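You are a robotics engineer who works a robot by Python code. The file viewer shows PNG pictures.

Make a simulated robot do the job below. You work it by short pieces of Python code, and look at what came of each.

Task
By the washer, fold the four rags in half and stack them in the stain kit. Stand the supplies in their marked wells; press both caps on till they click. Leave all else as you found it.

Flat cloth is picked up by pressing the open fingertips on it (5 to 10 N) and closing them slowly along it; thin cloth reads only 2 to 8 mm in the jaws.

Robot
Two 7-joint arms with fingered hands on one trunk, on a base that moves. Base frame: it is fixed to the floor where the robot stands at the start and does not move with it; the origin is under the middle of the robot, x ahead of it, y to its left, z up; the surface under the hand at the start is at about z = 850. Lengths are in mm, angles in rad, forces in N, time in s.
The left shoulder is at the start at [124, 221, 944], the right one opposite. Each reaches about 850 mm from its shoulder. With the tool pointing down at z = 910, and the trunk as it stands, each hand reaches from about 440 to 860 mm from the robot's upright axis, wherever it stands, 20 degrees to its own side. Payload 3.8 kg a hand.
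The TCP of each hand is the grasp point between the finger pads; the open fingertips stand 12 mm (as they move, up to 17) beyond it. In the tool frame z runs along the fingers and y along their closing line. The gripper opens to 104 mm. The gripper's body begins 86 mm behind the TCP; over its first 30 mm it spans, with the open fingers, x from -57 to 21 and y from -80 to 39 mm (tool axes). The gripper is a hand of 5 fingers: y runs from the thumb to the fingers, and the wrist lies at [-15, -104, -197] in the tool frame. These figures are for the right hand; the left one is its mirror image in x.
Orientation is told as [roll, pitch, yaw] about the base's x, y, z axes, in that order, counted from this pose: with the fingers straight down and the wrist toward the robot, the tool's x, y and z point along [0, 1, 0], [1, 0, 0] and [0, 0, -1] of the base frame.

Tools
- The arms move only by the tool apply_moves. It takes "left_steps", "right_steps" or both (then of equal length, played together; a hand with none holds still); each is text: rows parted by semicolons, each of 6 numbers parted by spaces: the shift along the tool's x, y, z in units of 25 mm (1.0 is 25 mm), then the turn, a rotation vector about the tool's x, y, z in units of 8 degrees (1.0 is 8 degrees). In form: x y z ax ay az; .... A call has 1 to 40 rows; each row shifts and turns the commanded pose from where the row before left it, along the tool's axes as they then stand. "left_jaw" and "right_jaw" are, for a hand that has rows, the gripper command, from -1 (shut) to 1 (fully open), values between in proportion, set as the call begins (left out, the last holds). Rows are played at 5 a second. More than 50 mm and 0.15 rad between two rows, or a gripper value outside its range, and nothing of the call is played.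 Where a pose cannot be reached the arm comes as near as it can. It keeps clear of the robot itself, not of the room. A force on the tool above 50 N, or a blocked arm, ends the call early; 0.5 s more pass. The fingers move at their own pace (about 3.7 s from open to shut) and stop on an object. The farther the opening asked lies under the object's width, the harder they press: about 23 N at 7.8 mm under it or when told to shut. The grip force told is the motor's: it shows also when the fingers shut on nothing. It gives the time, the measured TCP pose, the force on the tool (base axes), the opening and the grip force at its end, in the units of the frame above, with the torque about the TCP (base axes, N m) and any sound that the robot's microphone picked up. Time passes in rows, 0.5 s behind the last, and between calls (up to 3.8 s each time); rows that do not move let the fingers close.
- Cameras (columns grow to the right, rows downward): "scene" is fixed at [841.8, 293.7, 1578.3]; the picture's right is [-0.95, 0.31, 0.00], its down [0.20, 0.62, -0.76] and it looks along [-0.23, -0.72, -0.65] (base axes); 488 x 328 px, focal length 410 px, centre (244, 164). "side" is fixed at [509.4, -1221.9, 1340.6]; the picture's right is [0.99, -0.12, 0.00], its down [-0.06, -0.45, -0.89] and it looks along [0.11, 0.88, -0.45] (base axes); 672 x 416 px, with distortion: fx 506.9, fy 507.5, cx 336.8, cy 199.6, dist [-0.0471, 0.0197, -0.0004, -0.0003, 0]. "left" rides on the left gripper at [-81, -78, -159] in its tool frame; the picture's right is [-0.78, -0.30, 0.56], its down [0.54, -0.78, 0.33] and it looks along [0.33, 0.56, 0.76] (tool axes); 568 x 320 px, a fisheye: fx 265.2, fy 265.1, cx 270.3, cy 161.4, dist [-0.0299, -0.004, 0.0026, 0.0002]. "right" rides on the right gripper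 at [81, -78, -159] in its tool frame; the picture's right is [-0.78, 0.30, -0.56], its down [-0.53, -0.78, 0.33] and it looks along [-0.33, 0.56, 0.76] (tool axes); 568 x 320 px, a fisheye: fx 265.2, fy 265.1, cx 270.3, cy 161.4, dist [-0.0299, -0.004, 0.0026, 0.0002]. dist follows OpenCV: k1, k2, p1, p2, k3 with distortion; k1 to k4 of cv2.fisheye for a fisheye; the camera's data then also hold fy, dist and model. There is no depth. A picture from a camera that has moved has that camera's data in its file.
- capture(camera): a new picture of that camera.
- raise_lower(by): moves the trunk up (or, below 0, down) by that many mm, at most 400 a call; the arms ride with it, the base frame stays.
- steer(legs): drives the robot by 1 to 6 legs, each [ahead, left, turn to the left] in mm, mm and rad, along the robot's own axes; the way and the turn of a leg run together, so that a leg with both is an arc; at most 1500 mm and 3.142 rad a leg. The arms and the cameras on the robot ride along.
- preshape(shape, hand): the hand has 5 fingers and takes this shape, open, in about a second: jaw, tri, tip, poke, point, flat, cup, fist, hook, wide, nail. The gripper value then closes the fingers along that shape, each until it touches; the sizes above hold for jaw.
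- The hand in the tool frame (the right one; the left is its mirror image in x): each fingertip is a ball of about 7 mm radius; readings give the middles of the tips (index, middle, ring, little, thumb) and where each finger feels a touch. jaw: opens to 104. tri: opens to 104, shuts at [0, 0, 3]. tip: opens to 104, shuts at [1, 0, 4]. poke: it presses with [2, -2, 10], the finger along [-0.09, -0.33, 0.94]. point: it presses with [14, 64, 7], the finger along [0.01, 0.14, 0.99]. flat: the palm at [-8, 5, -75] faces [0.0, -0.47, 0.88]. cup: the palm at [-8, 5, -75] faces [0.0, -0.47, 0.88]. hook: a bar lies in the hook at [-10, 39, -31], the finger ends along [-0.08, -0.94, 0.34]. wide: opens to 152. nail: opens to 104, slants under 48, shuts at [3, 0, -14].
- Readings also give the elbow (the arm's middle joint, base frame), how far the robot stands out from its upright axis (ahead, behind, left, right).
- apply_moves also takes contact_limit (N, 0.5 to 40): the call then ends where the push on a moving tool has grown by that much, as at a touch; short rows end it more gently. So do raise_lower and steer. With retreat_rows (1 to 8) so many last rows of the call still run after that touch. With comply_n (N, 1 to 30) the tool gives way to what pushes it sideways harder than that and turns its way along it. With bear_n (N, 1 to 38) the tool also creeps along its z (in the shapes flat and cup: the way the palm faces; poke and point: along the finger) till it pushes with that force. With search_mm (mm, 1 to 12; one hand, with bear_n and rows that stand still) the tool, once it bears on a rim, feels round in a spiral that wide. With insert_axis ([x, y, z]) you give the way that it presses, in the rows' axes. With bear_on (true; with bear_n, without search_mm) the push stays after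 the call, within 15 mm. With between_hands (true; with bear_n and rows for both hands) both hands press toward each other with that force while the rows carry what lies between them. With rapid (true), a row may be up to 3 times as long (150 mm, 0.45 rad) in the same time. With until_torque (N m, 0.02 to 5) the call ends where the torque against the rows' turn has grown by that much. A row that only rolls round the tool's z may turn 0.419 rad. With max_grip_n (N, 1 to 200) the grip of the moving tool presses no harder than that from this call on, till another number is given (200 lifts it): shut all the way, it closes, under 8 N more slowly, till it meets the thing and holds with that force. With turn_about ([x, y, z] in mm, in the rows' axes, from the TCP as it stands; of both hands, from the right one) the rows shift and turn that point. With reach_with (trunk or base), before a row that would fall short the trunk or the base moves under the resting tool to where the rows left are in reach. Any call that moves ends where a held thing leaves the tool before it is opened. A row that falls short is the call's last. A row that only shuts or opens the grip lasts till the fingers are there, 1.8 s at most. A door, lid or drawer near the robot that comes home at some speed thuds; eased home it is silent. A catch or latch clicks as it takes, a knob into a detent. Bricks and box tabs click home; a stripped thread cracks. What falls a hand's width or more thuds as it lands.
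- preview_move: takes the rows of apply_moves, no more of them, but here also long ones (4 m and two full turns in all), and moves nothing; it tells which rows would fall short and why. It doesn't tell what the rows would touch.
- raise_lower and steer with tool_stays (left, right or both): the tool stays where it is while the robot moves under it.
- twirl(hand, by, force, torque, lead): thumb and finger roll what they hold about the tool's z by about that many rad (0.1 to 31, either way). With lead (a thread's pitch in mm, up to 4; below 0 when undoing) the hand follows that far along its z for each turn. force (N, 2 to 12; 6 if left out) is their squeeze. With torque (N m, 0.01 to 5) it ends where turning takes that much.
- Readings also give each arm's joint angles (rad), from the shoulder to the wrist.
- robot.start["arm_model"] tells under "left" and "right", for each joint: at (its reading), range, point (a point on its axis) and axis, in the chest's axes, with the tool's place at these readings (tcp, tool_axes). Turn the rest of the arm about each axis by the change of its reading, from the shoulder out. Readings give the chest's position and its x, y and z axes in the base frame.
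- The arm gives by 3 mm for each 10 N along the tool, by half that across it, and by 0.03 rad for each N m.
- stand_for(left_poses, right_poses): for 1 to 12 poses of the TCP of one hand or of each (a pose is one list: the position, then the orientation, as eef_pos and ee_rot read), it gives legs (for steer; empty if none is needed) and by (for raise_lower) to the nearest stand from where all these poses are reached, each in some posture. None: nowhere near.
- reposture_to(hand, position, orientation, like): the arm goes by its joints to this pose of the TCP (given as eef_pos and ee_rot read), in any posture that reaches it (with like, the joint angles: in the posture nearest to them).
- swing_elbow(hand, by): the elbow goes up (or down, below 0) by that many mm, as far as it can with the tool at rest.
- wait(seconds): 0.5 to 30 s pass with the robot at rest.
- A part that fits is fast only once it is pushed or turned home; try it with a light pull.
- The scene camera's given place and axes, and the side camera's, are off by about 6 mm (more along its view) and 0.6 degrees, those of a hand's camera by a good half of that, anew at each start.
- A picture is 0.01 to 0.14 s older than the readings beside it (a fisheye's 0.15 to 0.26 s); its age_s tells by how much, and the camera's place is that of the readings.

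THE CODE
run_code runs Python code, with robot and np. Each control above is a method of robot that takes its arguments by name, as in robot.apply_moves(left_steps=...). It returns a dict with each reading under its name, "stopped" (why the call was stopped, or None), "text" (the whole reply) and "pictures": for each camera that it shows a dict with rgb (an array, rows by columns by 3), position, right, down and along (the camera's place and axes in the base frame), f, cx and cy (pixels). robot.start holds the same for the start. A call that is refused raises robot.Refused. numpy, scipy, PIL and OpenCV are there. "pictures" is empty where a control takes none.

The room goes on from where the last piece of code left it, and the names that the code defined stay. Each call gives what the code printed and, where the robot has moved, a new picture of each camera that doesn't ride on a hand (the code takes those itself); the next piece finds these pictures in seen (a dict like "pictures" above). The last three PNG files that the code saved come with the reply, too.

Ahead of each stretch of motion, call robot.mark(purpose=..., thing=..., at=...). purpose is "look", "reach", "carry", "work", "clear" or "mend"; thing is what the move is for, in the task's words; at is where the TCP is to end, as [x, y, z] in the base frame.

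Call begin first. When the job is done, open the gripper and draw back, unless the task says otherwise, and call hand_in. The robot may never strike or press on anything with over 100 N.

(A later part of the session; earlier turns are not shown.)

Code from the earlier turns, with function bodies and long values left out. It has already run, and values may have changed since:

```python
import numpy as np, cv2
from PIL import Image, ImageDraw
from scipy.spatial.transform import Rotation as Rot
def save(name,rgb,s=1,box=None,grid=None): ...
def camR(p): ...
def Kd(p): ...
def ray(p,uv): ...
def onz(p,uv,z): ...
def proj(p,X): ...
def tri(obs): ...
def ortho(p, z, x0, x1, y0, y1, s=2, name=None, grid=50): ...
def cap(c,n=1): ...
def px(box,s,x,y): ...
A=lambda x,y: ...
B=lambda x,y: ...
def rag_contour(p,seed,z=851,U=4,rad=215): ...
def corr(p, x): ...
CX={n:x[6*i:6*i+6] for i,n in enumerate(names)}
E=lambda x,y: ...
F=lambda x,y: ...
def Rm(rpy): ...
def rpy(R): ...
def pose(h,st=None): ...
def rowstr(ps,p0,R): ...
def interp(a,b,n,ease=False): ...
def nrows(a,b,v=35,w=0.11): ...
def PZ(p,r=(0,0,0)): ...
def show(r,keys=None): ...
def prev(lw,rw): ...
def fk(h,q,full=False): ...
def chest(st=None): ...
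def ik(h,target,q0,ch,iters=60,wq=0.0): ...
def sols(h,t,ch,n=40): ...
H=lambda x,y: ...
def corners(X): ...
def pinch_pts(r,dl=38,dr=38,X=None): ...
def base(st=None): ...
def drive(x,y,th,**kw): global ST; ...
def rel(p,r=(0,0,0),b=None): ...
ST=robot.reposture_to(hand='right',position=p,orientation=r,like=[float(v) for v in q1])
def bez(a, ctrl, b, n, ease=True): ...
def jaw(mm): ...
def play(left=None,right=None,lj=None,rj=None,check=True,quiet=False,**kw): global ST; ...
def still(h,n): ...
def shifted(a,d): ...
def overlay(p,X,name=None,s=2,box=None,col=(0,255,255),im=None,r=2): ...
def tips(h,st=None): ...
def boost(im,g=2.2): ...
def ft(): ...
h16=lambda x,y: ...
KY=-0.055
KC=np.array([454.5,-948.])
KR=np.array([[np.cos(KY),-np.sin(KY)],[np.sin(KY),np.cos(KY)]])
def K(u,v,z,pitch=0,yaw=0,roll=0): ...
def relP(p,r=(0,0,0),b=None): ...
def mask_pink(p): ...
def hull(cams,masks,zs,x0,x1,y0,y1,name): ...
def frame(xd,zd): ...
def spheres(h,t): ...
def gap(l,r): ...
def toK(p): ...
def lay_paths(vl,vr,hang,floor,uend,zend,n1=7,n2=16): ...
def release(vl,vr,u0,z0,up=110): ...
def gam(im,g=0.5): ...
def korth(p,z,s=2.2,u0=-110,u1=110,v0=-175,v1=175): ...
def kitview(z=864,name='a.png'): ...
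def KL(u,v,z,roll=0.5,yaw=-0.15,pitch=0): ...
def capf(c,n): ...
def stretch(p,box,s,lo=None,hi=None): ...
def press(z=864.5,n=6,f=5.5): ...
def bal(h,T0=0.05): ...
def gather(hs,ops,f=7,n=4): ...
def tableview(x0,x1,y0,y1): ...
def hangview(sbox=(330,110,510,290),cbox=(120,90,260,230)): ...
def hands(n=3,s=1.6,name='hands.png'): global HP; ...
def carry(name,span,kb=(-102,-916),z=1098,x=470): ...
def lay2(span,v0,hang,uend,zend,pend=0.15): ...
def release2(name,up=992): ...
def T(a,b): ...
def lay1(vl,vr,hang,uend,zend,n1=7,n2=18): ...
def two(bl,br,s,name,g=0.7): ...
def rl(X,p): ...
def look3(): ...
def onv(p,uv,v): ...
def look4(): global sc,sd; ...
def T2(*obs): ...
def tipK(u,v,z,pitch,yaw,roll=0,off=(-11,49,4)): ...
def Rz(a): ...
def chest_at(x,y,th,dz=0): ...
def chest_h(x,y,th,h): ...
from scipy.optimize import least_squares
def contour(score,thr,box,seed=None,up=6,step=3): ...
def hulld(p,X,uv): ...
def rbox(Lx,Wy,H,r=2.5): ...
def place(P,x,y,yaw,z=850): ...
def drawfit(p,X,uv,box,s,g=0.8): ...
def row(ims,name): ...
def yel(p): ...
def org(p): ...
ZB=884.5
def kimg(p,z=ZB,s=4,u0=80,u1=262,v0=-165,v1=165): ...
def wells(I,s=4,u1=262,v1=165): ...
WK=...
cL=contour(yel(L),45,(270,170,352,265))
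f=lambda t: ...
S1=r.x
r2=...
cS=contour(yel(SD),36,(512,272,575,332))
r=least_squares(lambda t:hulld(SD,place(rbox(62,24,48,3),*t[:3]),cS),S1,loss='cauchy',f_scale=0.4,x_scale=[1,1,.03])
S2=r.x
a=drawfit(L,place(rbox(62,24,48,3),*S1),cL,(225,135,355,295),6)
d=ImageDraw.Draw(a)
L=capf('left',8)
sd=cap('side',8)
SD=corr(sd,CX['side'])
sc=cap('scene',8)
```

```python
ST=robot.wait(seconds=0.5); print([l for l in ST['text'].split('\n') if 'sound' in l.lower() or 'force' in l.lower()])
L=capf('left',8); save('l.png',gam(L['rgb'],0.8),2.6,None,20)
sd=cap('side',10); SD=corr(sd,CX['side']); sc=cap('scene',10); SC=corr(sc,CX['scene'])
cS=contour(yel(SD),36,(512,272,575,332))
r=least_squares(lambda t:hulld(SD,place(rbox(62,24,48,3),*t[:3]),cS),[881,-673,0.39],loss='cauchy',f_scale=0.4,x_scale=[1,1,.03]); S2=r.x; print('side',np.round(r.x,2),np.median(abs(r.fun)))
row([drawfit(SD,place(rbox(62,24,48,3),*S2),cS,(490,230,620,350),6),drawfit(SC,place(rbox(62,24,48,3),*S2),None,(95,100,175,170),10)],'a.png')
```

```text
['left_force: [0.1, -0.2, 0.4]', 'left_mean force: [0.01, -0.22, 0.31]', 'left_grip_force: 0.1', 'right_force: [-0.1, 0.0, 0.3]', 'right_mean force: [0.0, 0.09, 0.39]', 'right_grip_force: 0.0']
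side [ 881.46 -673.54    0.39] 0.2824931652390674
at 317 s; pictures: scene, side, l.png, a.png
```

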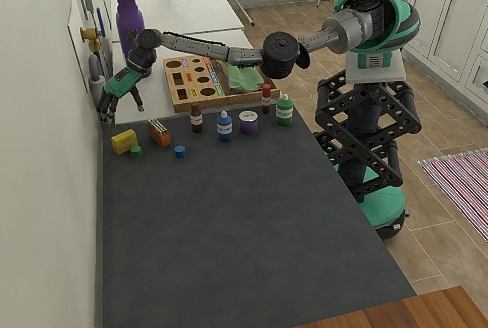

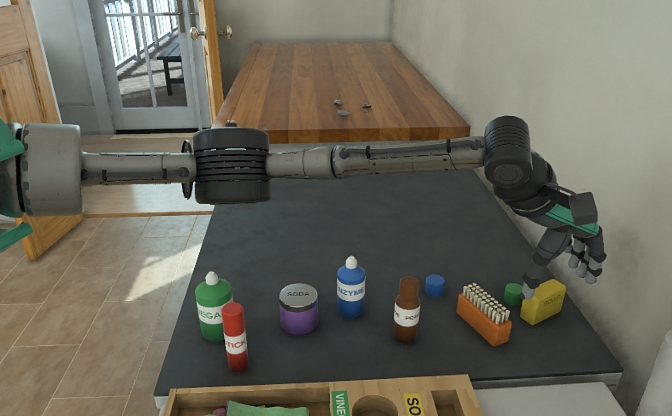

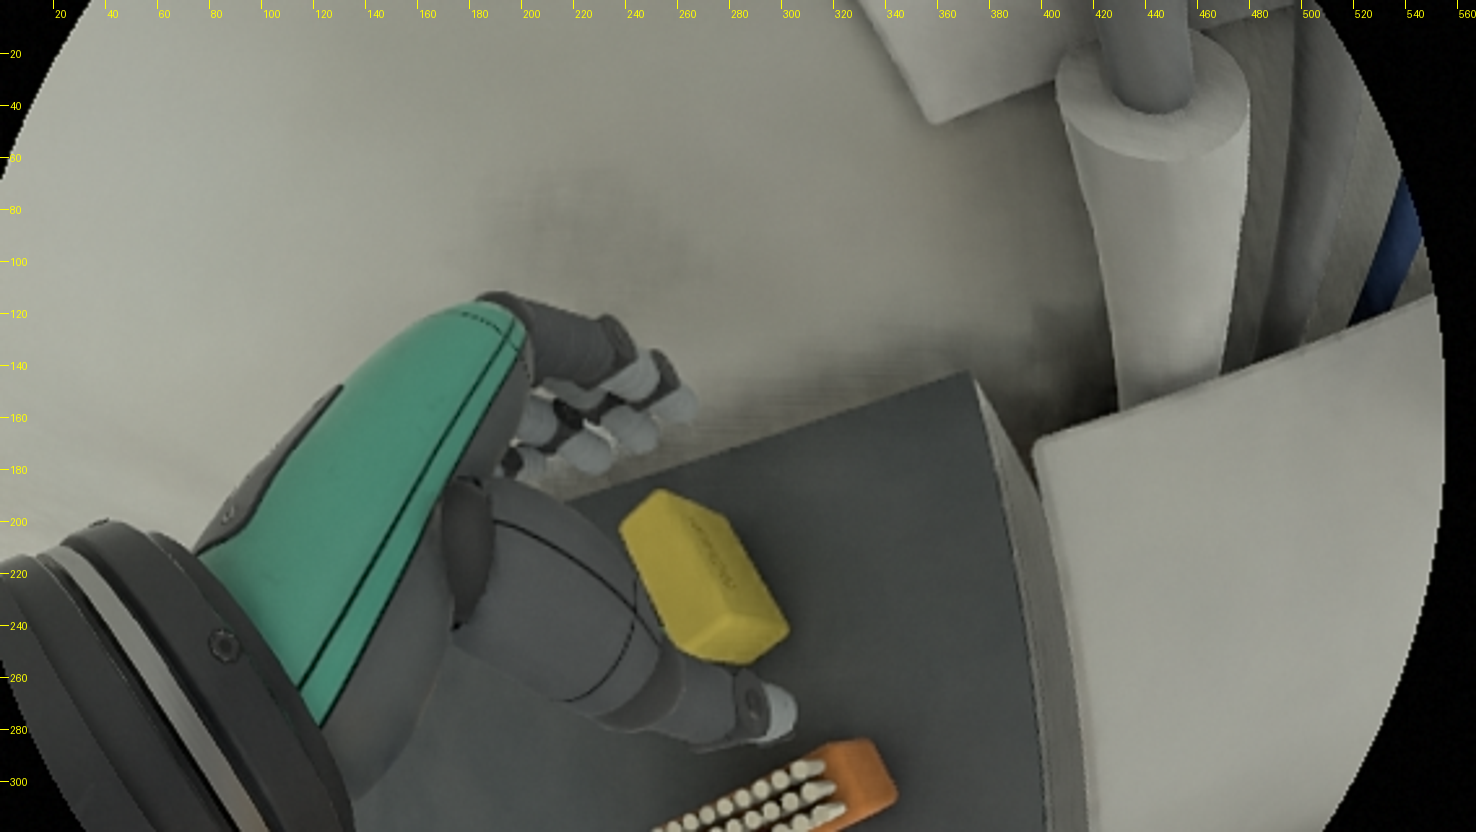

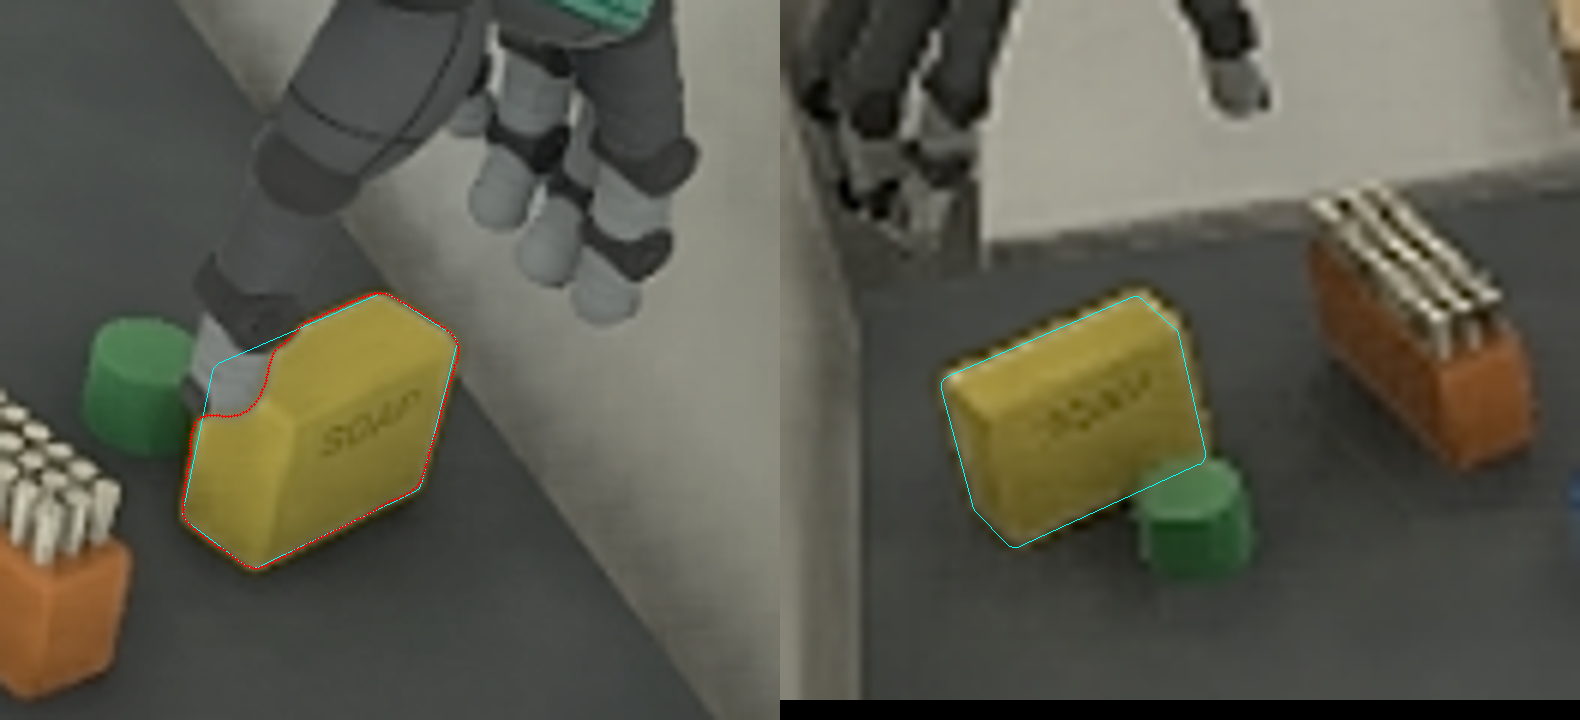

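```python
cL=contour(yel(L),45,(228,178,312,264))
r=least_squares(lambda t:hulld(L,place(rbox(63,25,47.5,3),*t[:3]),cL),[881,-673,0.39],loss='cauchy',f_scale=0.4,x_scale=[1,1,.03]); S1=r.x; print('left',np.round(r.x,3),np.median(abs(r.fun)))
c=(S1+S2)/2; yw=c[2]; Rt=Rm([0,-0.03,yw]); p=np.r_[c[:2],0]-2.5*Rt[:,0]-1.5*Rt[:,1]; p[2]=889.5
g=(p,Rt); up=(p+[0,0,32],Rt); print(p)
robot.mark(purpose='reach',thing='soap',at=[float(v) for v in p])
play(bez(pose('left'),[p+[0,0,52]],up,6)+[up],None,jaw(73),None); ft()
L=capf('left',6)
cL=contour(yel(L),45,(240,165,345,275))
r=least_squares(lambda t:hulld(L,place(rbox(63,25,47.5,3),*t[:3]),cL),S1,loss='cauchy',f_scale=0.4,x_scale=[1,1,.03]); print('left',np.round(r.x,3),np.median(abs(r.fun)))
pp,Rr=pose('left'); print('in tool',(np.r_[r.x[:2],pp[2]]-pp)@Rr)
sd=cap('side',4); SD=corr(sd,CX['side']); sc=cap('scene',4)
row([drawfit(L,place(rbox(63,25,47.5,3),*r.x),cL,(215,135,355,290),5),save(None,gam(sd['rgb'],0.8),6,(490,210,620,340)),save(None,gam(sc['rgb'],0.7),8,(85,85,155,175))],'a.png')
```

```text
left [ 883.1  -676.35    0.4 ] 0.12048167909375707
[ 881.86 -677.83  889.5 ]
t 318.5 stopped: None
left [881.9, -678.2, 920.7] [-0.004, -0.028, 0.398] F [0.0, -0.2, 0.3] T [0.01, 0.03, 0.02] w 72.0 g 0.1 q [1.51, 0.728, -0.946, 0.599, 0.644, -1.166, 0.749] el [453.0, -639.9, 1091.0]
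{"left joints allow a turn about the tool's z of": [0.698, -0.175], 'trunk travel left (down, up)': [-207.0, 249.0], 'robot x, y, heading': [12.9, -856.0, -0.496], 'stands out': [730.0, 380.0, 640.0, 570.0], 'chest position': [25.2, -860.4, 1132.9]}
['left_fingertips: [[-5.6, 44.5, 3.5], [10.7, 43.4, 4.1], [27.4, 44.1, 0.5], [43.5, 46.6, -12.8], [-0.5, -45.0, 2.3]]', 'right_fingertips: [[5.8, 49.6, 4.2], [-10.5, 48.6, 3.9], [-27.5, 50.0, 0.1], [-43.0, 50.2, -14.3], [0.3, -49.8, 2.9]]']
left [ 882.84 -677.54    0.41] 0.19035463254726892
in tool [0.24 1.12 0.03]
at 319 s; pictures: scene, side
```

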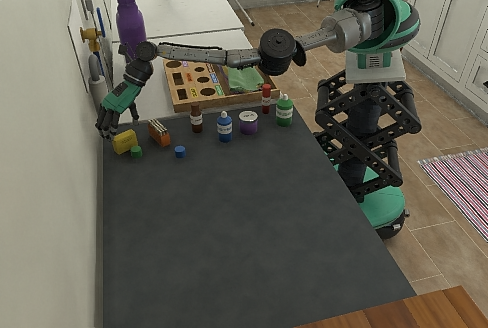

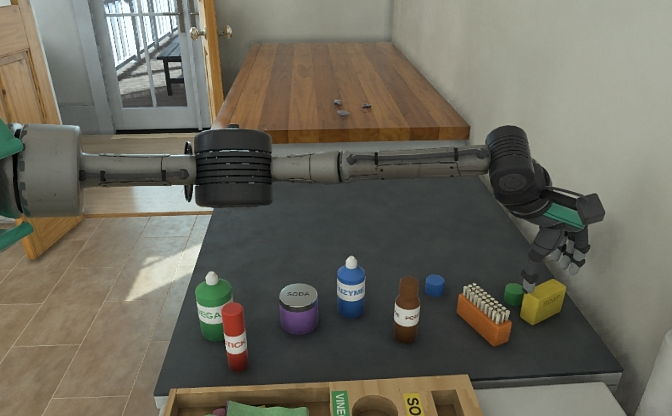

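View /workdir/runs/start0/a.png

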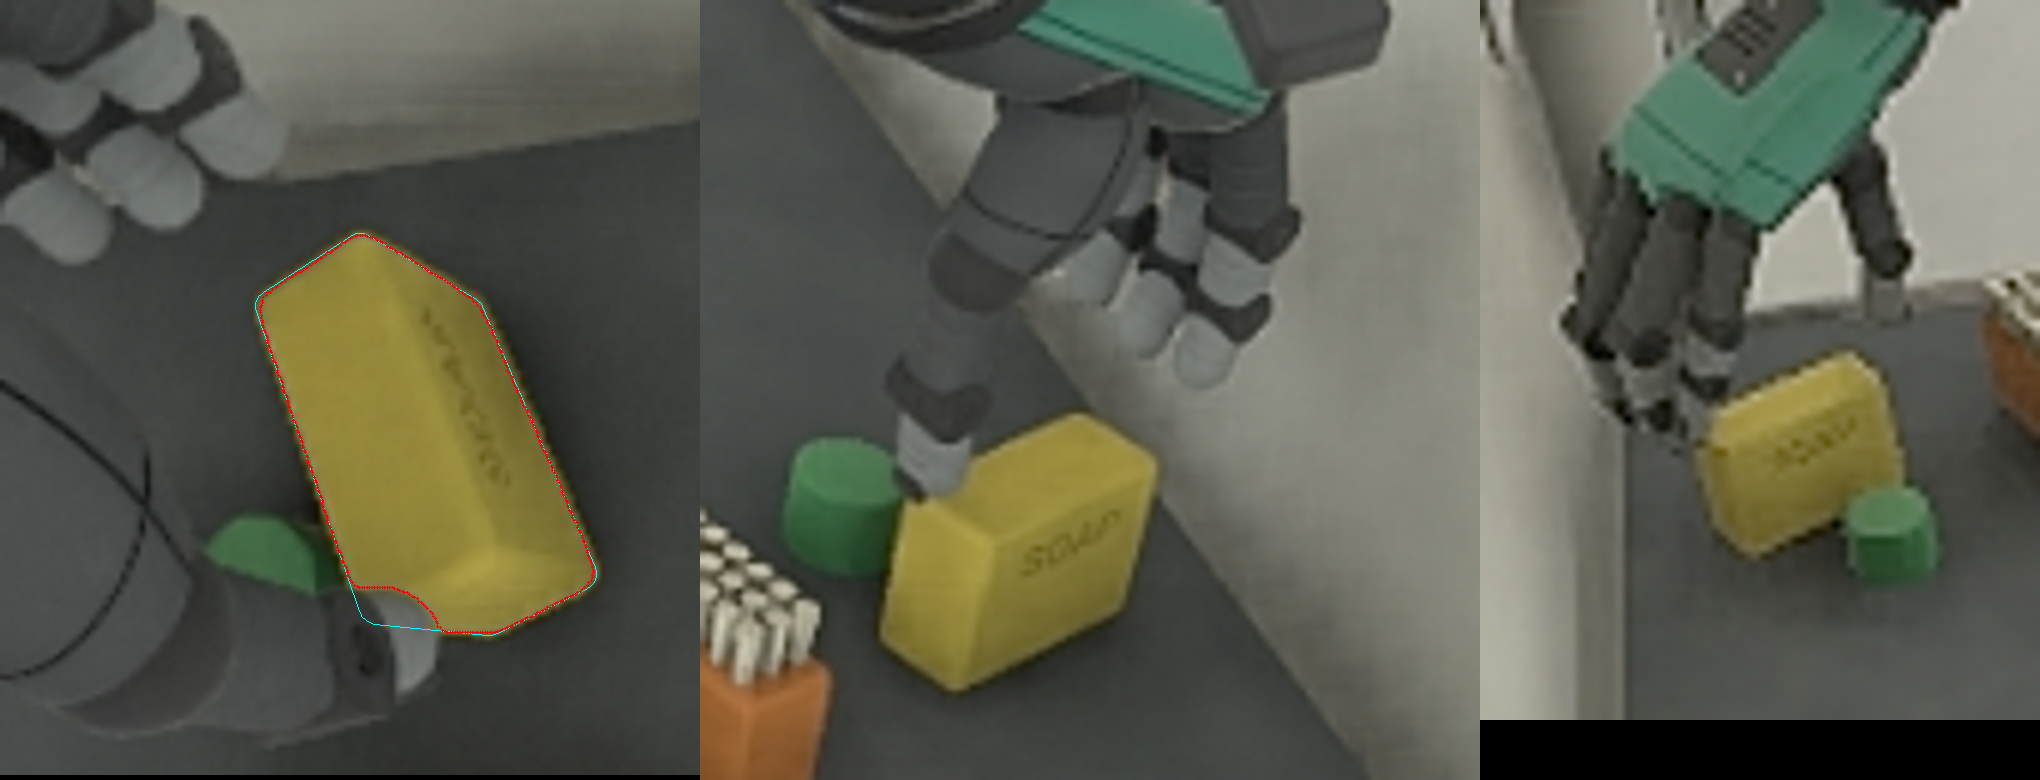

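```python
import itertools
_n=itertools.count()
def nm(): return 'v%03d.png'%next(_n)
Rt=Rm([0,-0.02,0.405]); p=np.array([882.84,-677.54,0])-1.8*Rt[:,0]-0.5*Rt[:,1]; p[2]=889.5
play(interp(pose('left'),(p,Rt),4),None,contact_limit=5)
if not ST['stopped']:
    play(still('left',6),None,jaw(50),None,max_grip_n=15,check=False); ft()
    print([l for l in ST['text'].split('\n') if 'touch' in l.lower() and 'left' in l])
L=capf('left',6)
cL=contour(yel(L),45,(225,150,345,285))
r=least_squares(lambda t:hulld(L,place(rbox(63,25,47.5,3),*t[:3]),cL),S1,loss='cauchy',f_scale=0.4,x_scale=[1,1,.03]); print('left',np.round(r.x,3),np.median(abs(r.fun)))
pp,Rr=pose('left'); print('in tool',(np.r_[r.x[:2],pp[2]]-pp)@Rr)
a=drawfit(L,place(rbox(63,25,47.5,3),*r.x),cL,(205,135,345,290),6); d=ImageDraw.Draw(a)
for X in tips('left'):
    q=proj(L,X[None])[0]; rr=7*265/np.linalg.norm(X-L['position'])*6; x,y=(q[0]+.5-205)*6,(q[1]+.5-135)*6; d.ellipse([x-rr,y-rr,x+rr,y+rr],outline=(255,0,255))
row([a,save(None,gam(cap('side',4)['rgb'],0.8),6,(490,210,620,340))],nm())
```

```text
t 320.2 stopped: None
left [882.9, -679.0, 890.0] [0.002, -0.021, 0.398] F [0.3, -0.1, 0.0] T [0.01, 0.04, 0.02] w 72.0 g 0.1 q [1.48, 0.689, -0.942, 0.524, 0.635, -1.105, 0.747] el [453.1, -650.0, 1083.0]
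{"left joints allow a turn about the tool's z of": [0.698, -0.175], 'trunk travel left (down, up)': [-207.0, 249.0], 'robot x, y, heading': [12.9, -856.0, -0.496], 'stands out': [730.0, 380.0, 640.0, 570.0], 'chest position': [25.2, -860.2, 1132.9]}
t 322.2 stopped: None
left [883.0, -679.2, 890.0] [0.002, -0.021, 0.398] F [0.5, 0.2, 0.2] T [0.02, 0.03, 0.01] w 57.6 g 14.4 q [1.48, 0.688, -0.942, 0.524, 0.635, -1.105, 0.747] el [453.1, -650.0, 1083.0]
{'left_mean force': [0.33, -0.02, 0.13], 'left_touch': [[-6.0, 34.0, 4.4], [11.6, 33.0, 4.0], None, None, [0.1, -30.0, 3.2]], 'right_mean force': [0.06, 0.02, 0.33], "left joints allow a turn about the tool's z of": [0.698, -0.175], 'trunk travel left (down, up)': [-207.0, 249.0], 'robot x, y, heading': [12.9, -856.0, -0.496], 'stands out': [730.0, 380.0, 640.0, 570.0], 'chest position': [25.2, -860.2, 1132.9]}
['left_fingertips: [[-6.0, 37.8, 3.9], [11.4, 38.3, 3.9], [28.0, 32.6, 0.7], [43.1, 34.3, -11.4], [-0.1, -35.1, 2.0]]', 'left_touch: [[-6.0, 34.0, 4.4], [11.6, 33.0, 4.0], -, -, [0.1, -30.0, 3.2]]', 'right_fingertips: [[5.8, 49.6, 4.2], [-10.5, 48.6, 3.9], [-27.5, 50.0, 0.1], [-43.0, 50.2, -14.3], [0.3, -49.8, 2.9]]']
['left_touch: [[-6.0, 34.0, 4.4], [11.6, 33.0, 4.0], -, -, [0.1, -30.0, 3.2]]']
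left [ 886.62 -673.97    0.42] 0.20303993810375687
in tool [3.42 5.37 0.12]
at 322 s; pictures: scene, side, v000.png
```

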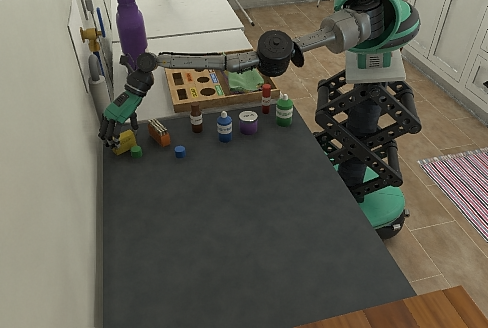

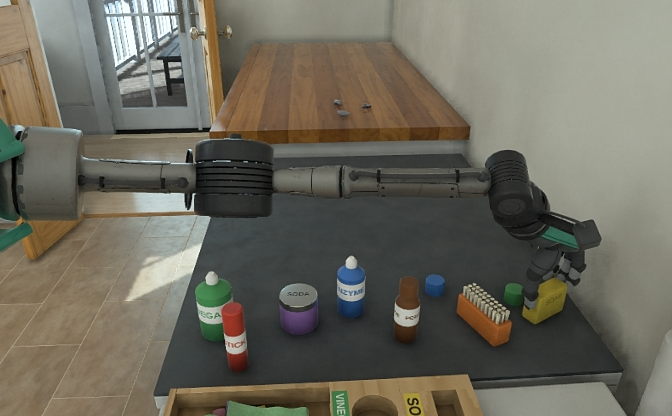

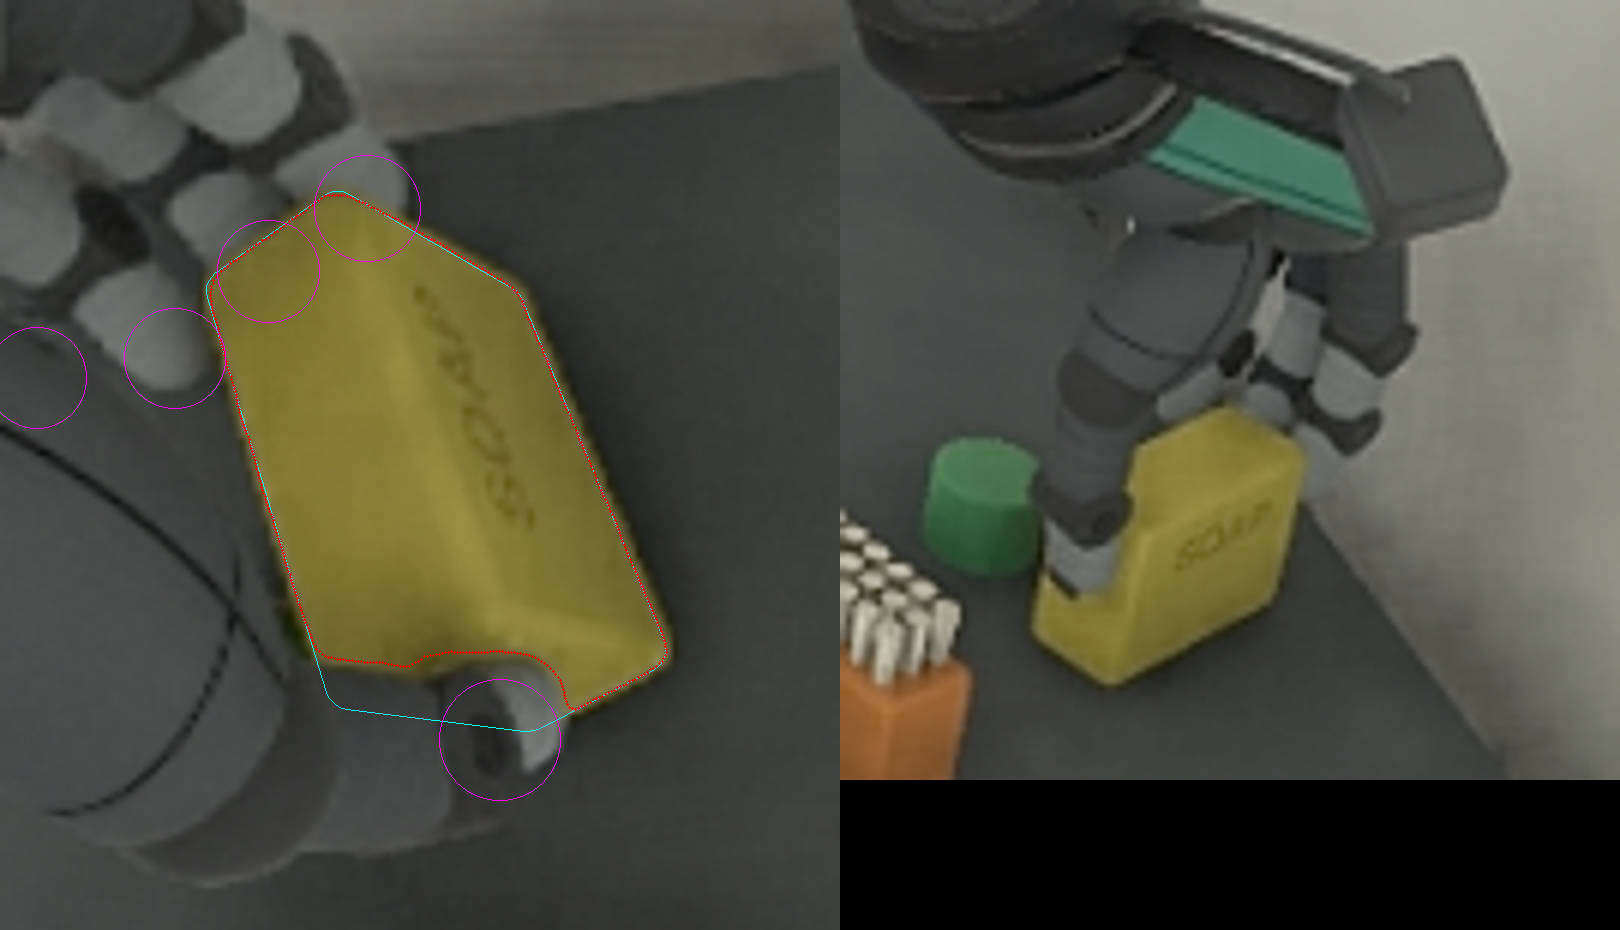

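```python
CX0={k:np.array(v) for k,v in CX.items()}
pp,Rr=pose('left'); CX['left']=CX0['left']+np.r_[camR(L).T@(Rr@np.array([0,-2.8,0])),0,0,0]
WK={k:(v[0]-2.8,v[1]+0.5) for k,v in WK.items()}
def Wxy(k): return KC+KR@np.array(WK[k])
def hold(xyz_bottom,yaw=0):
    # object's bottom centre and axes in the tool frame
    pp,Rr=pose('left'); return (Rr.T@(np.array(xyz_bottom,float)-pp),Rr.T@Rz(yaw))
def toolfor(H,xyz,yaw):
    Rt=Rz(yaw)@H[1].T; return (np.array(xyz,float)-Rt@H[0],Rt)
H=hold(np.r_[r.x[:2],850]-2.8*Rr[:,1]*[1,1,0],r.x[2]); print(H[0])
WYAW=KY-0.004
g=toolfor(H,(*Wxy('SOAP'),ZB+11),WYAW-np.pi/2); a=pose('left')
s=(a[0]+[-4,0,32],a[1])
w=interp(a,s,3)+bez(s,[s[0]+[-25,-15,75],g[0]+[15,10,55]],g,19)+[g]
robot.mark(purpose='carry',thing='soap',at=[float(v) for v in g[0]-[0,0,35]])
play(w,None); ft()
L=capf('left',8); save(nm(),gam(L['rgb'],0.9),2.6,None,20)
```

```text
[ 3.34  1.73 40.05]
t 327.0 stopped: None
left [675.3, -858.8, 935.2] [0.005, -0.021, -1.65] F [0.2, -0.3, -0.6] T [0.07, 0.05, -0.02] w 57.0 g 14.7 q [1.239, 0.913, -0.759, 1.255, 1.696, -1.454, -0.951] el [427.8, -578.1, 1054.0]
{'left_touch': [[-5.9, 33.1, 3.5], [11.4, 33.7, 4.4], None, None, [0.8, -29.9, 3.0]], "left joints allow a turn about the tool's z of": [0.873, -3.84], 'trunk travel left (down, up)': [-207.0, 249.0], 'robot x, y, heading': [12.9, -856.0, -0.496], 'stands out': [660.0, 380.0, 510.0, 570.0], 'chest position': [24.9, -860.2, 1133.6]}
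['left_fingertips: [[-6.0, 37.8, 3.9], [11.4, 38.3, 3.9], [28.0, 32.6, 0.7], [43.1, 34.3, -11.4], [0.4, -36.1, 2.5]]', 'left_touch: [[-5.9, 33.1, 3.5], [11.4, 33.7, 4.4], -, -, [0.8, -29.9, 3.0]]', 'right_fingertips: [[5.8, 49.6, 4.2], [-10.5, 48.6, 3.9], [-27.5, 50.0, 0.1], [-43.0, 50.2, -14.3], [0.3, -49.8, 2.9]]']
at 327 s; pictures: scene, side, v001.png
```

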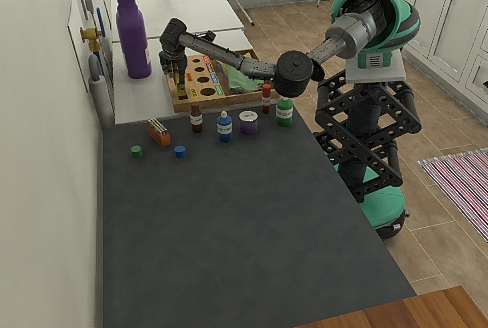

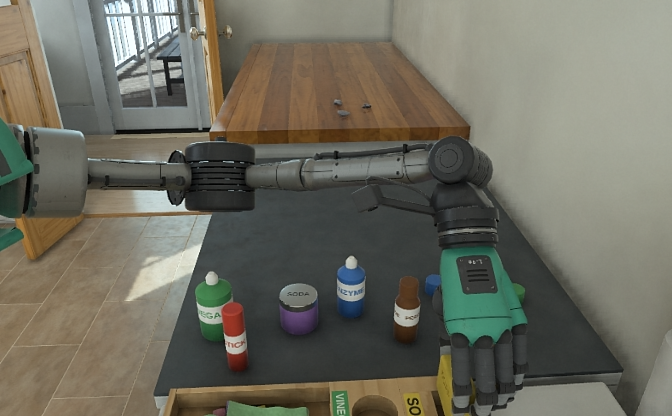

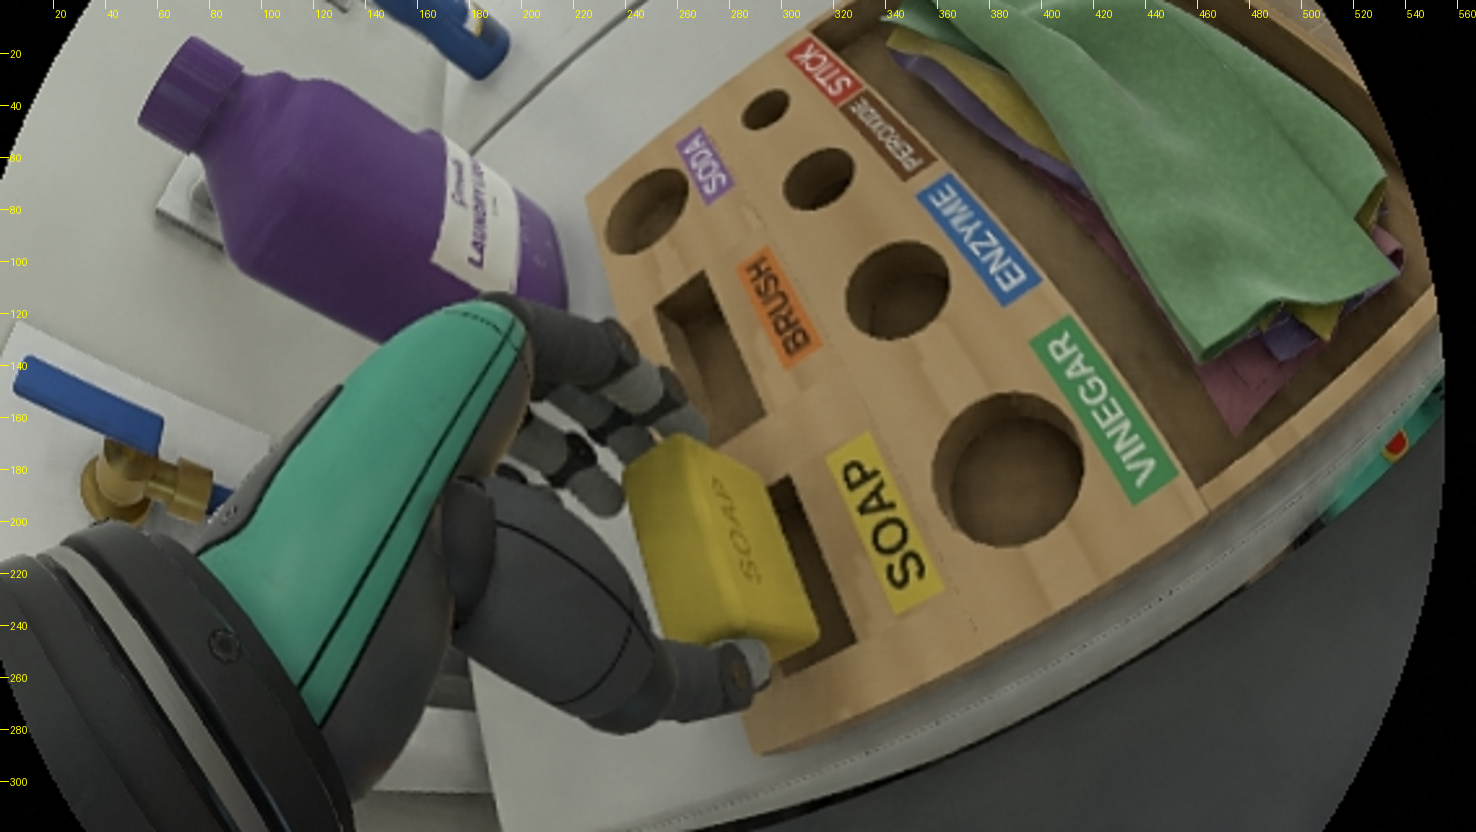

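```python
from scipy.ndimage import map_coordinates, gaussian_filter1d
WD=dict(VIN=50.3,ENZ=42.3,PER=35.2,STK=28.6,SODA=55.8,SOAP=(28.3,66.4),BRU=(30.4,87.2))
def rimpts(k):
    c=np.array(WK[k]); d=WD[k]
    if np.isscalar(d):
        a=np.linspace(0,2*np.pi,48,endpoint=False); n=np.c_[np.cos(a),np.sin(a)]; return c+n*d/2,n
    P=[];N=[]
    for s in (-1,1):
        for t in np.linspace(-.45,.45,18): P.append([s*d[0]/2,t*d[1]]); N.append([s,0])
        for t in np.linspace(-.4,.4,8): P.append([t*d[0],s*d[1]/2]); N.append([0,s])
    Rw=Rz(-0.004)[:2,:2]; return c+np.array(P)@Rw.T,np.array(N,float)@Rw.T
def kit3(P,t):
    Q=(P-[175,0])@Rz(t[2])[:2,:2].T+[175,0]+t[:2]; return np.c_[KC+Q@KR.T,np.full(len(P),ZB+t[3])]
def samp(img,uv): return np.stack([map_coordinates(img[...,c].astype(float),[uv[...,1],uv[...,0]],order=1,mode='nearest') for c in range(3)],-1)
def kitfit(p,ks=None,freez=True,t0=None,wt=None):
    ks=ks or list(WK); t=np.zeros(4) if t0 is None else np.array(t0,float)
    P=np.vstack([rimpts(k)[0] for k in ks]); N=np.vstack([rimpts(k)[1] for k in ks]); lab=np.hstack([[k]*len(rimpts(k)[0]) for k in ks])
    for rad in (9,4,2.5):
        q=proj(p,kit3(P,t)); tg=proj(p,kit3(P+0.5*np.c_[-N[:,1],N[:,0]],t))-q; n=np.c_[tg[:,1],-tg[:,0]]; n/=np.linalg.norm(n,axis=1)[:,None]
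        n*=np.sign(((proj(p,kit3(P+N,t))-q)*n).sum(1))[:,None]
        s=np.arange(-rad,rad+.01,.25); I=samp(p['rgb'],q[:,None]+s[None,:,None]*n[:,None])
        G=gaussian_filter1d(I[...,0],2.5,axis=1,order=1); j=G.argmax(1); e=q+s[j][:,None]*n
        o=samp(p['rgb'],e+2.2*n); i_=samp(p['rgb'],e-2.2*n)
        wood=lambda c:(c[:,0]>1.08*c[:,1])&(c[:,0]<1.5*c[:,1])&(c[:,1]>1.18*c[:,2])
        ok=wood(o)&(o[:,1]<2.0*o[:,2])&wood(i_+1e-3)&(i_[:,0]<0.78*o[:,0])&(j>0)&(j<len(s)-1)&(q[:,0]>3)&(q[:,0]<562)&(q[:,1]>3)&(q[:,1]<316)
        w=np.array([wt.get(k,0.35) for k in lab]) if wt else np.ones(len(P))
        f=lambda x:np.r_[(((proj(p,kit3(P[ok],x))-e[ok])*n[ok]).sum(1))*w[ok],x[3]*(0.05 if freez else 30)]
        r=least_squares(f,t,loss='cauchy',f_scale=0.5 if rad<9 else 1.5,x_scale=[1,1,.01,1]); t=r.x
    kitfit.e=e[ok]; kitfit.q=proj(p,kit3(P,t))
    print('kit',np.round(t,3),'n',{k:int(ok[lab==k].sum()) for k in ks},'res %.2f'%np.median(abs(r.fun)))
    return t
def wellat(k,t): return kit3(np.array([WK[k]]),t)[0]
def marks(im,box,s,pts,col):
    d=ImageDraw.Draw(im)
    for a in pts: x,y=(a[0]+.5-box[0])*s,(a[1]+.5-box[1])*s; d.ellipse([x-1.2,y-1.2,x+1.2,y+1.2],fill=col)
    return im
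def inhand(P,H,d=np.zeros(6)):
    pp,Rr=pose('left'); Ro=Rr@H[1]@Rot.from_rotvec(d[3:]).as_matrix(); c=pp+Rr@(H[0]+d[:3]); return P@Ro.T+c,c,Ro
t=kitfit(L); t1=kitfit(L,freez=False,wt={'SOAP':1})
def ysc(p): r=p['rgb'].astype(float); return (r[...,1]-r[...,2])-1.6*np.abs(r[...,0]-1.1*r[...,1])
cL=contour(ysc(L),38,(232,160,322,258),seed=(275,210)); PS=rbox(63,25,47.5,3)
rr=least_squares(lambda d:np.r_[hulld(L,inhand(PS,H,d)[0],cL),d[2]*1.0,d[3:5]*30],np.zeros(6),loss='cauchy',f_scale=0.4,x_scale=[1,1,1,.02,.02,.02]); print('slip',np.round(rr.x,3),np.median(abs(rr.fun)))
X,c,Ro=inhand(PS,H,rr.x); print('soap bottom',c,'yaw',np.arctan2(Ro[1,0],Ro[0,0]),'tilt',Ro[:2,2]); print('well',wellat('SOAP',t),wellat('SOAP',t1),WYAW+t[2]-np.pi/2)
box=(215,90,430,290); im=drawfit(L,X,cL,box,6,0.9); marks(im,box,6,kitfit.q,(0,255,0)); marks(im,box,6,kitfit.e,(255,0,255)); im.save(nm())
```

```text
kit [-2.94  0.24 -0.02 -1.6 ] n {'VIN': 47, 'ENZ': 46, 'PER': 39, 'STK': 43, 'SOAP': 27, 'BRU': 39, 'SODA': 43} res 0.25
kit [-3.33  1.19 -0.02 -0.  ] n {'VIN': 46, 'ENZ': 46, 'PER': 39, 'STK': 43, 'SOAP': 29, 'BRU': 39, 'SODA': 44} res 0.17
slip [ 1.76  2.73  3.09 -0.06  0.01 -0.03] 0.23487147130610353
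soap bottom [ 680.18 -864.56  892.19] yaw -1.660728289748793 tilt [ 0.05 -0.02]
well [ 676.39 -861.53  882.9 ] [ 675.91 -860.48  884.5 ] -1.650442581507935
at 327 s; pictures: v002.png
```

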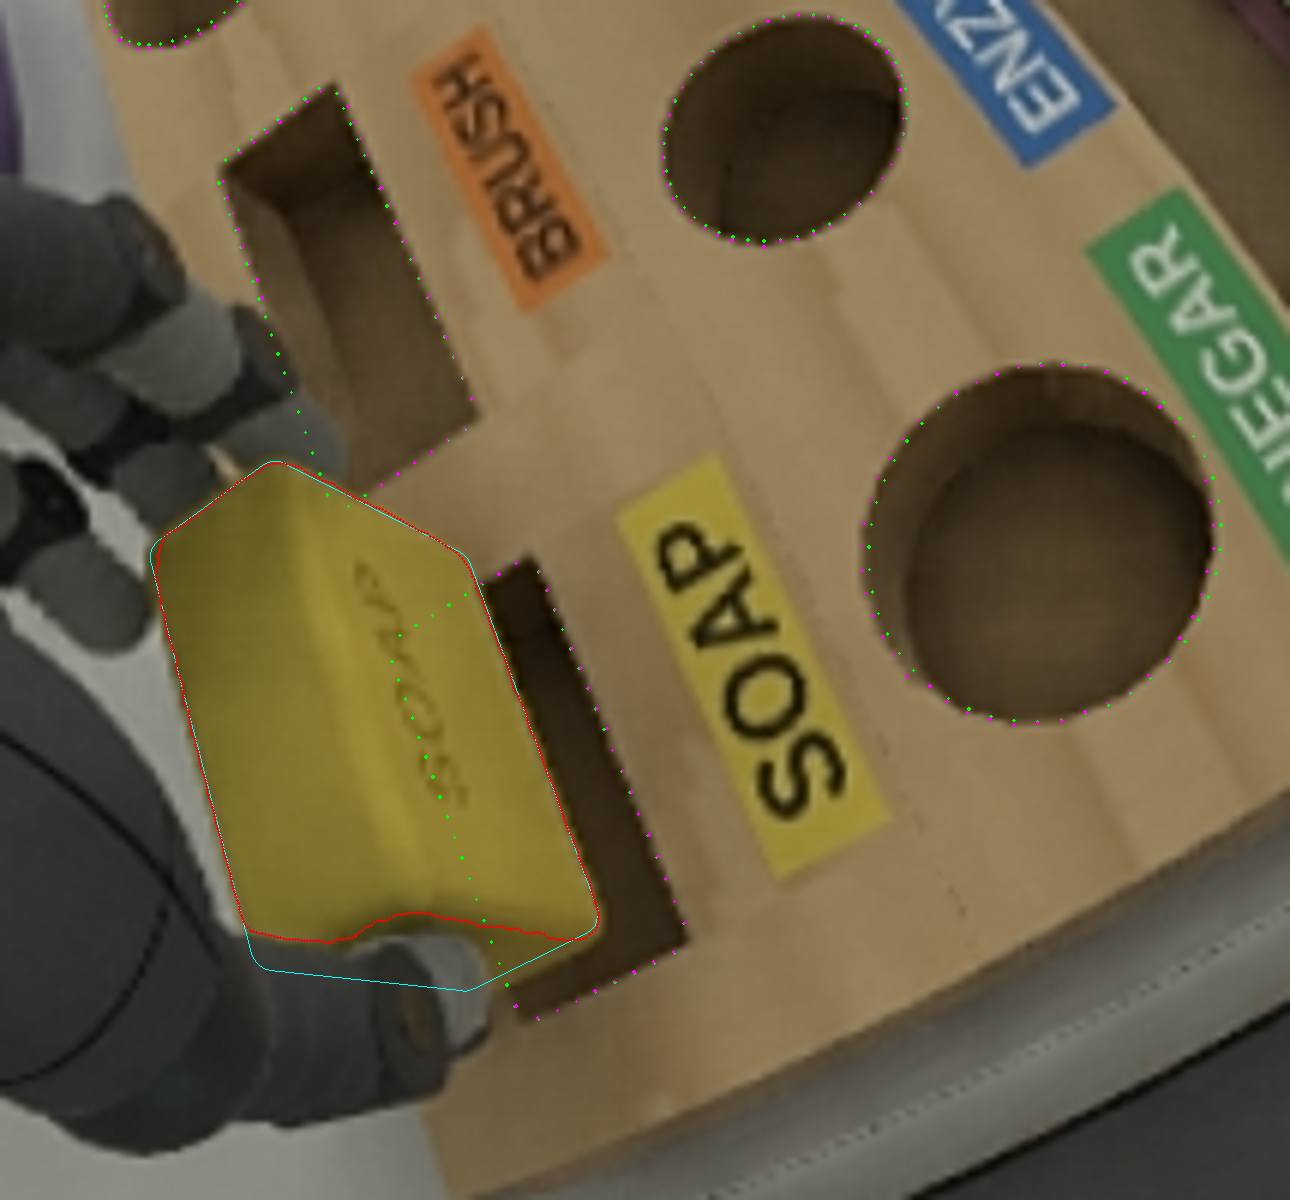

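```python
PS=rbox(62.3,24.5,47.5,3)
keep=~((cL[:,1]>238)&(cL[:,0]<312))
rr=least_squares(lambda d:np.r_[hulld(L,inhand(PS,H,d)[0],cL[keep]),d[2]*30,d[3:5]*300],np.zeros(6),loss='soft_l1',f_scale=0.4,x_scale=[1,1,1,.02,.02,.02]); print('slip',np.round(rr.x,3),np.median(abs(rr.fun)))
X,c,Ro=inhand(PS,H,rr.x); print('soap bottom',c,'yaw',np.arctan2(Ro[1,0],Ro[0,0]),'tilt',Ro[:2,2])
wc=(wellat('SOAP',t)+wellat('SOAP',t1))/2; dy=WYAW+t[2]-np.pi/2-np.arctan2(Ro[1,0],Ro[0,0]); print('well',wc,'d',wc[:2]-c[:2],dy)
def aligned(c,wc,dy,zb):
    pp,Rr=pose('left'); Q=Rz(dy); return (np.r_[wc[:2],zb]+Q@(pp-c),Q@Rr)
if np.linalg.norm(wc[:2]-c[:2])<6 and abs(dy)<0.06:
    g1=aligned(c,wc,dy,ZB+4); g2=aligned(c,wc,dy,857.5)
    play(interp(pose('left'),g1,2)+interp(g1,g2,7),None,contact_limit=3); ft()
    L=capf('left',4); row([save(None,gam(L['rgb'],0.9),5,(200,130,400,300)),save(None,gam(cap('scene',6)['rgb'],0.7),10,(150,40,230,125))],nm())
```

```text
slip [ 0.51  1.06 -0.   -0.04  0.   -0.04] 0.20567330581080512
soap bottom [ 679.05 -862.74  895.24] yaw -1.6703099177628828 tilt [ 0.04 -0.  ]
well [ 676.15 -861.01  883.7 ] d [-2.9   1.74] 0.019867336254947743
t 328.6 stopped: stopped in row 5 (left hand): the force on the tool changed by as much as was asked; the commanded pose now lies on the row's line, as far along as the tool got
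left [672.8, -857.2, 923.4] [0.004, -0.021, -1.632] F [0.2, -0.1, -0.4] T [0.03, 0.03, -0.01] w 57.0 g 14.7 q [1.204, 0.927, -0.754, 1.279, 1.693, -1.424, -0.939] el [424.8, -572.9, 1049.1]
{'left_touch': [[-5.3, 33.0, 3.6], [10.6, 32.4, 3.8], None, None, [0.6, -30.4, 3.5]], "left joints allow a turn about the tool's z of": [1.047, -3.84], 'trunk travel left (down, up)': [-207.0, 249.0], 'robot x, y, heading': [13.0, -856.0, -0.496], 'stands out': [660.0, 380.0, 510.0, 570.0], 'chest position': [24.6, -860.1, 1133.6], 'stopped in row 5 (left hand)': "the force on the tool changed by as much as was asked; the commanded pose now lies on the row's line, as far along as the tool got"}
['left_fingertips: [[-6.0, 37.8, 3.9], [11.4, 38.3, 3.9], [28.0, 32.6, 0.7], [43.1, 34.3, -11.4], [-0.1, -36.2, 3.1]]', 'left_touch: [[-5.3, 33.0, 3.6], [10.6, 32.4, 3.8], -, -, [0.6, -30.4, 3.5]]', 'right_fingertips: [[5.8, 49.6, 4.2], [-10.5, 48.6, 3.9], [-27.5, 50.0, 0.1], [-43.0, 50.2, -14.3], [0.3, -49.8, 2.9]]']
at 329 s; pictures: scene, side, v003.png
```

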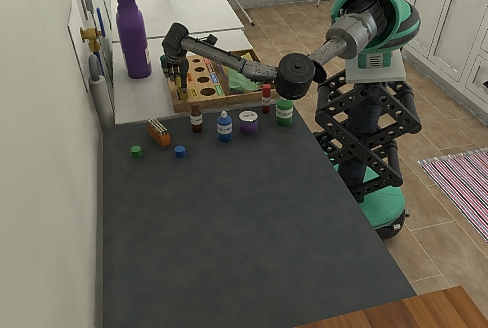

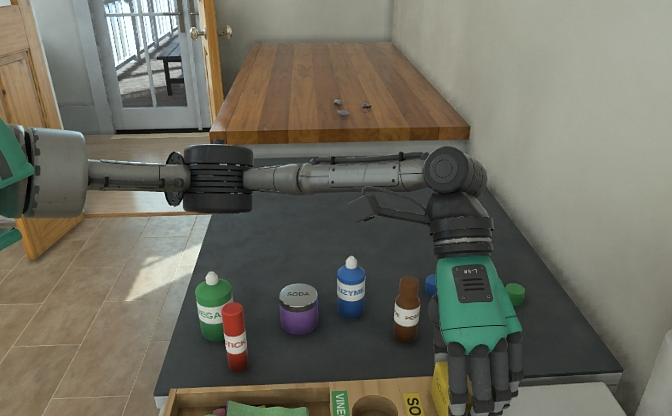

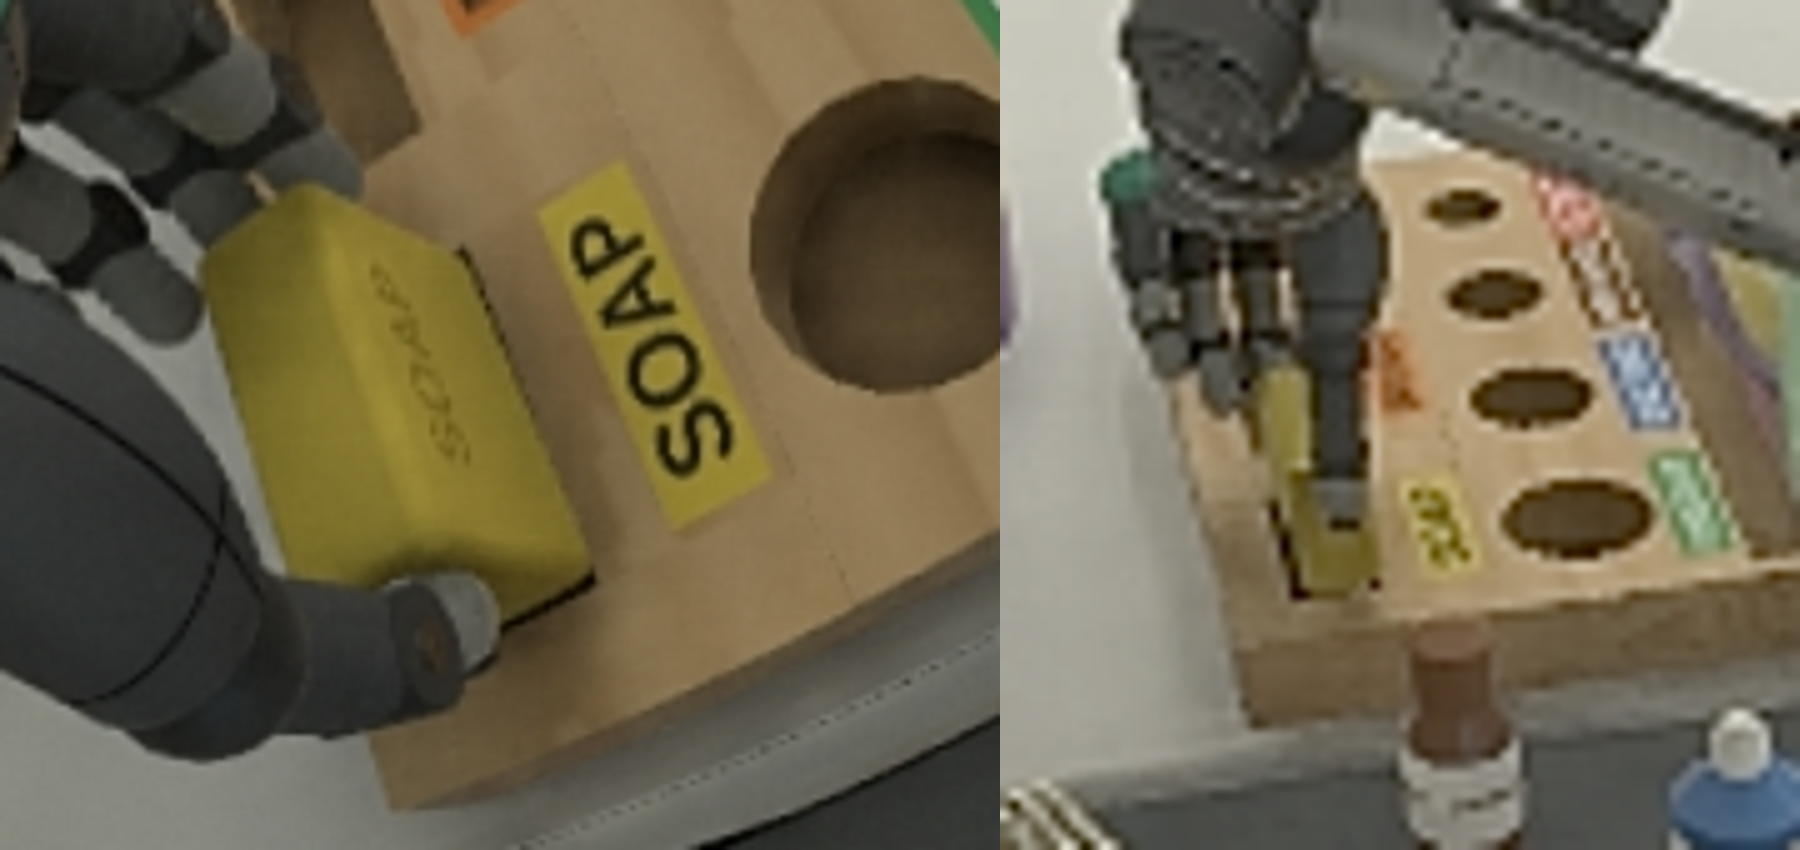

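```python
L=capf('left',12); t=kitfit(L,freez=False,t0=t1,wt={'SOAP':1}); tz=kitfit(L,t0=t)
X,c,Ro=inhand(PS,H,rr.x); print('soap',toK(c),'well',toK(wellat('SOAP',t)),toK(wellat('SOAP',tz)),np.arctan2(Ro[1,0],Ro[0,0]),WYAW+t[2]-np.pi/2)
box=(265,155,335,270); im=save(None,gam(L['rgb'],0.8),9,box); im2=drawfit(L,X,None,box,9); marks(im2,box,9,kitfit.q,(255,0,255))
SC=corr(cap('scene',20),CX['scene']); R=capf('right',12)
q=proj(R,c[None])[0].astype(int); print(q)
row([im,im2,save(None,gam(SC['rgb'],0.7),25,(170,74,196,106))],nm())
```

```text
kit [ 0.01 -0.47 -0.    0.  ] n {'VIN': 47, 'ENZ': 46, 'PER': 41, 'STK': 37, 'SOAP': 5, 'BRU': 37, 'SODA': 43} res 0.09
kit [-0.06  0.13 -0.    0.94] n {'VIN': 46, 'ENZ': 46, 'PER': 41, 'STK': 39, 'SOAP': 4, 'BRU': 37, 'SODA': 43} res 0.25
soap [216.97  99.01 883.43] well [217.86  98.67 884.5 ] [217.87  99.23 885.44] -1.6523301969539634 -1.6312732953444893
[190 -32]
at 329 s; pictures: v004.png
```

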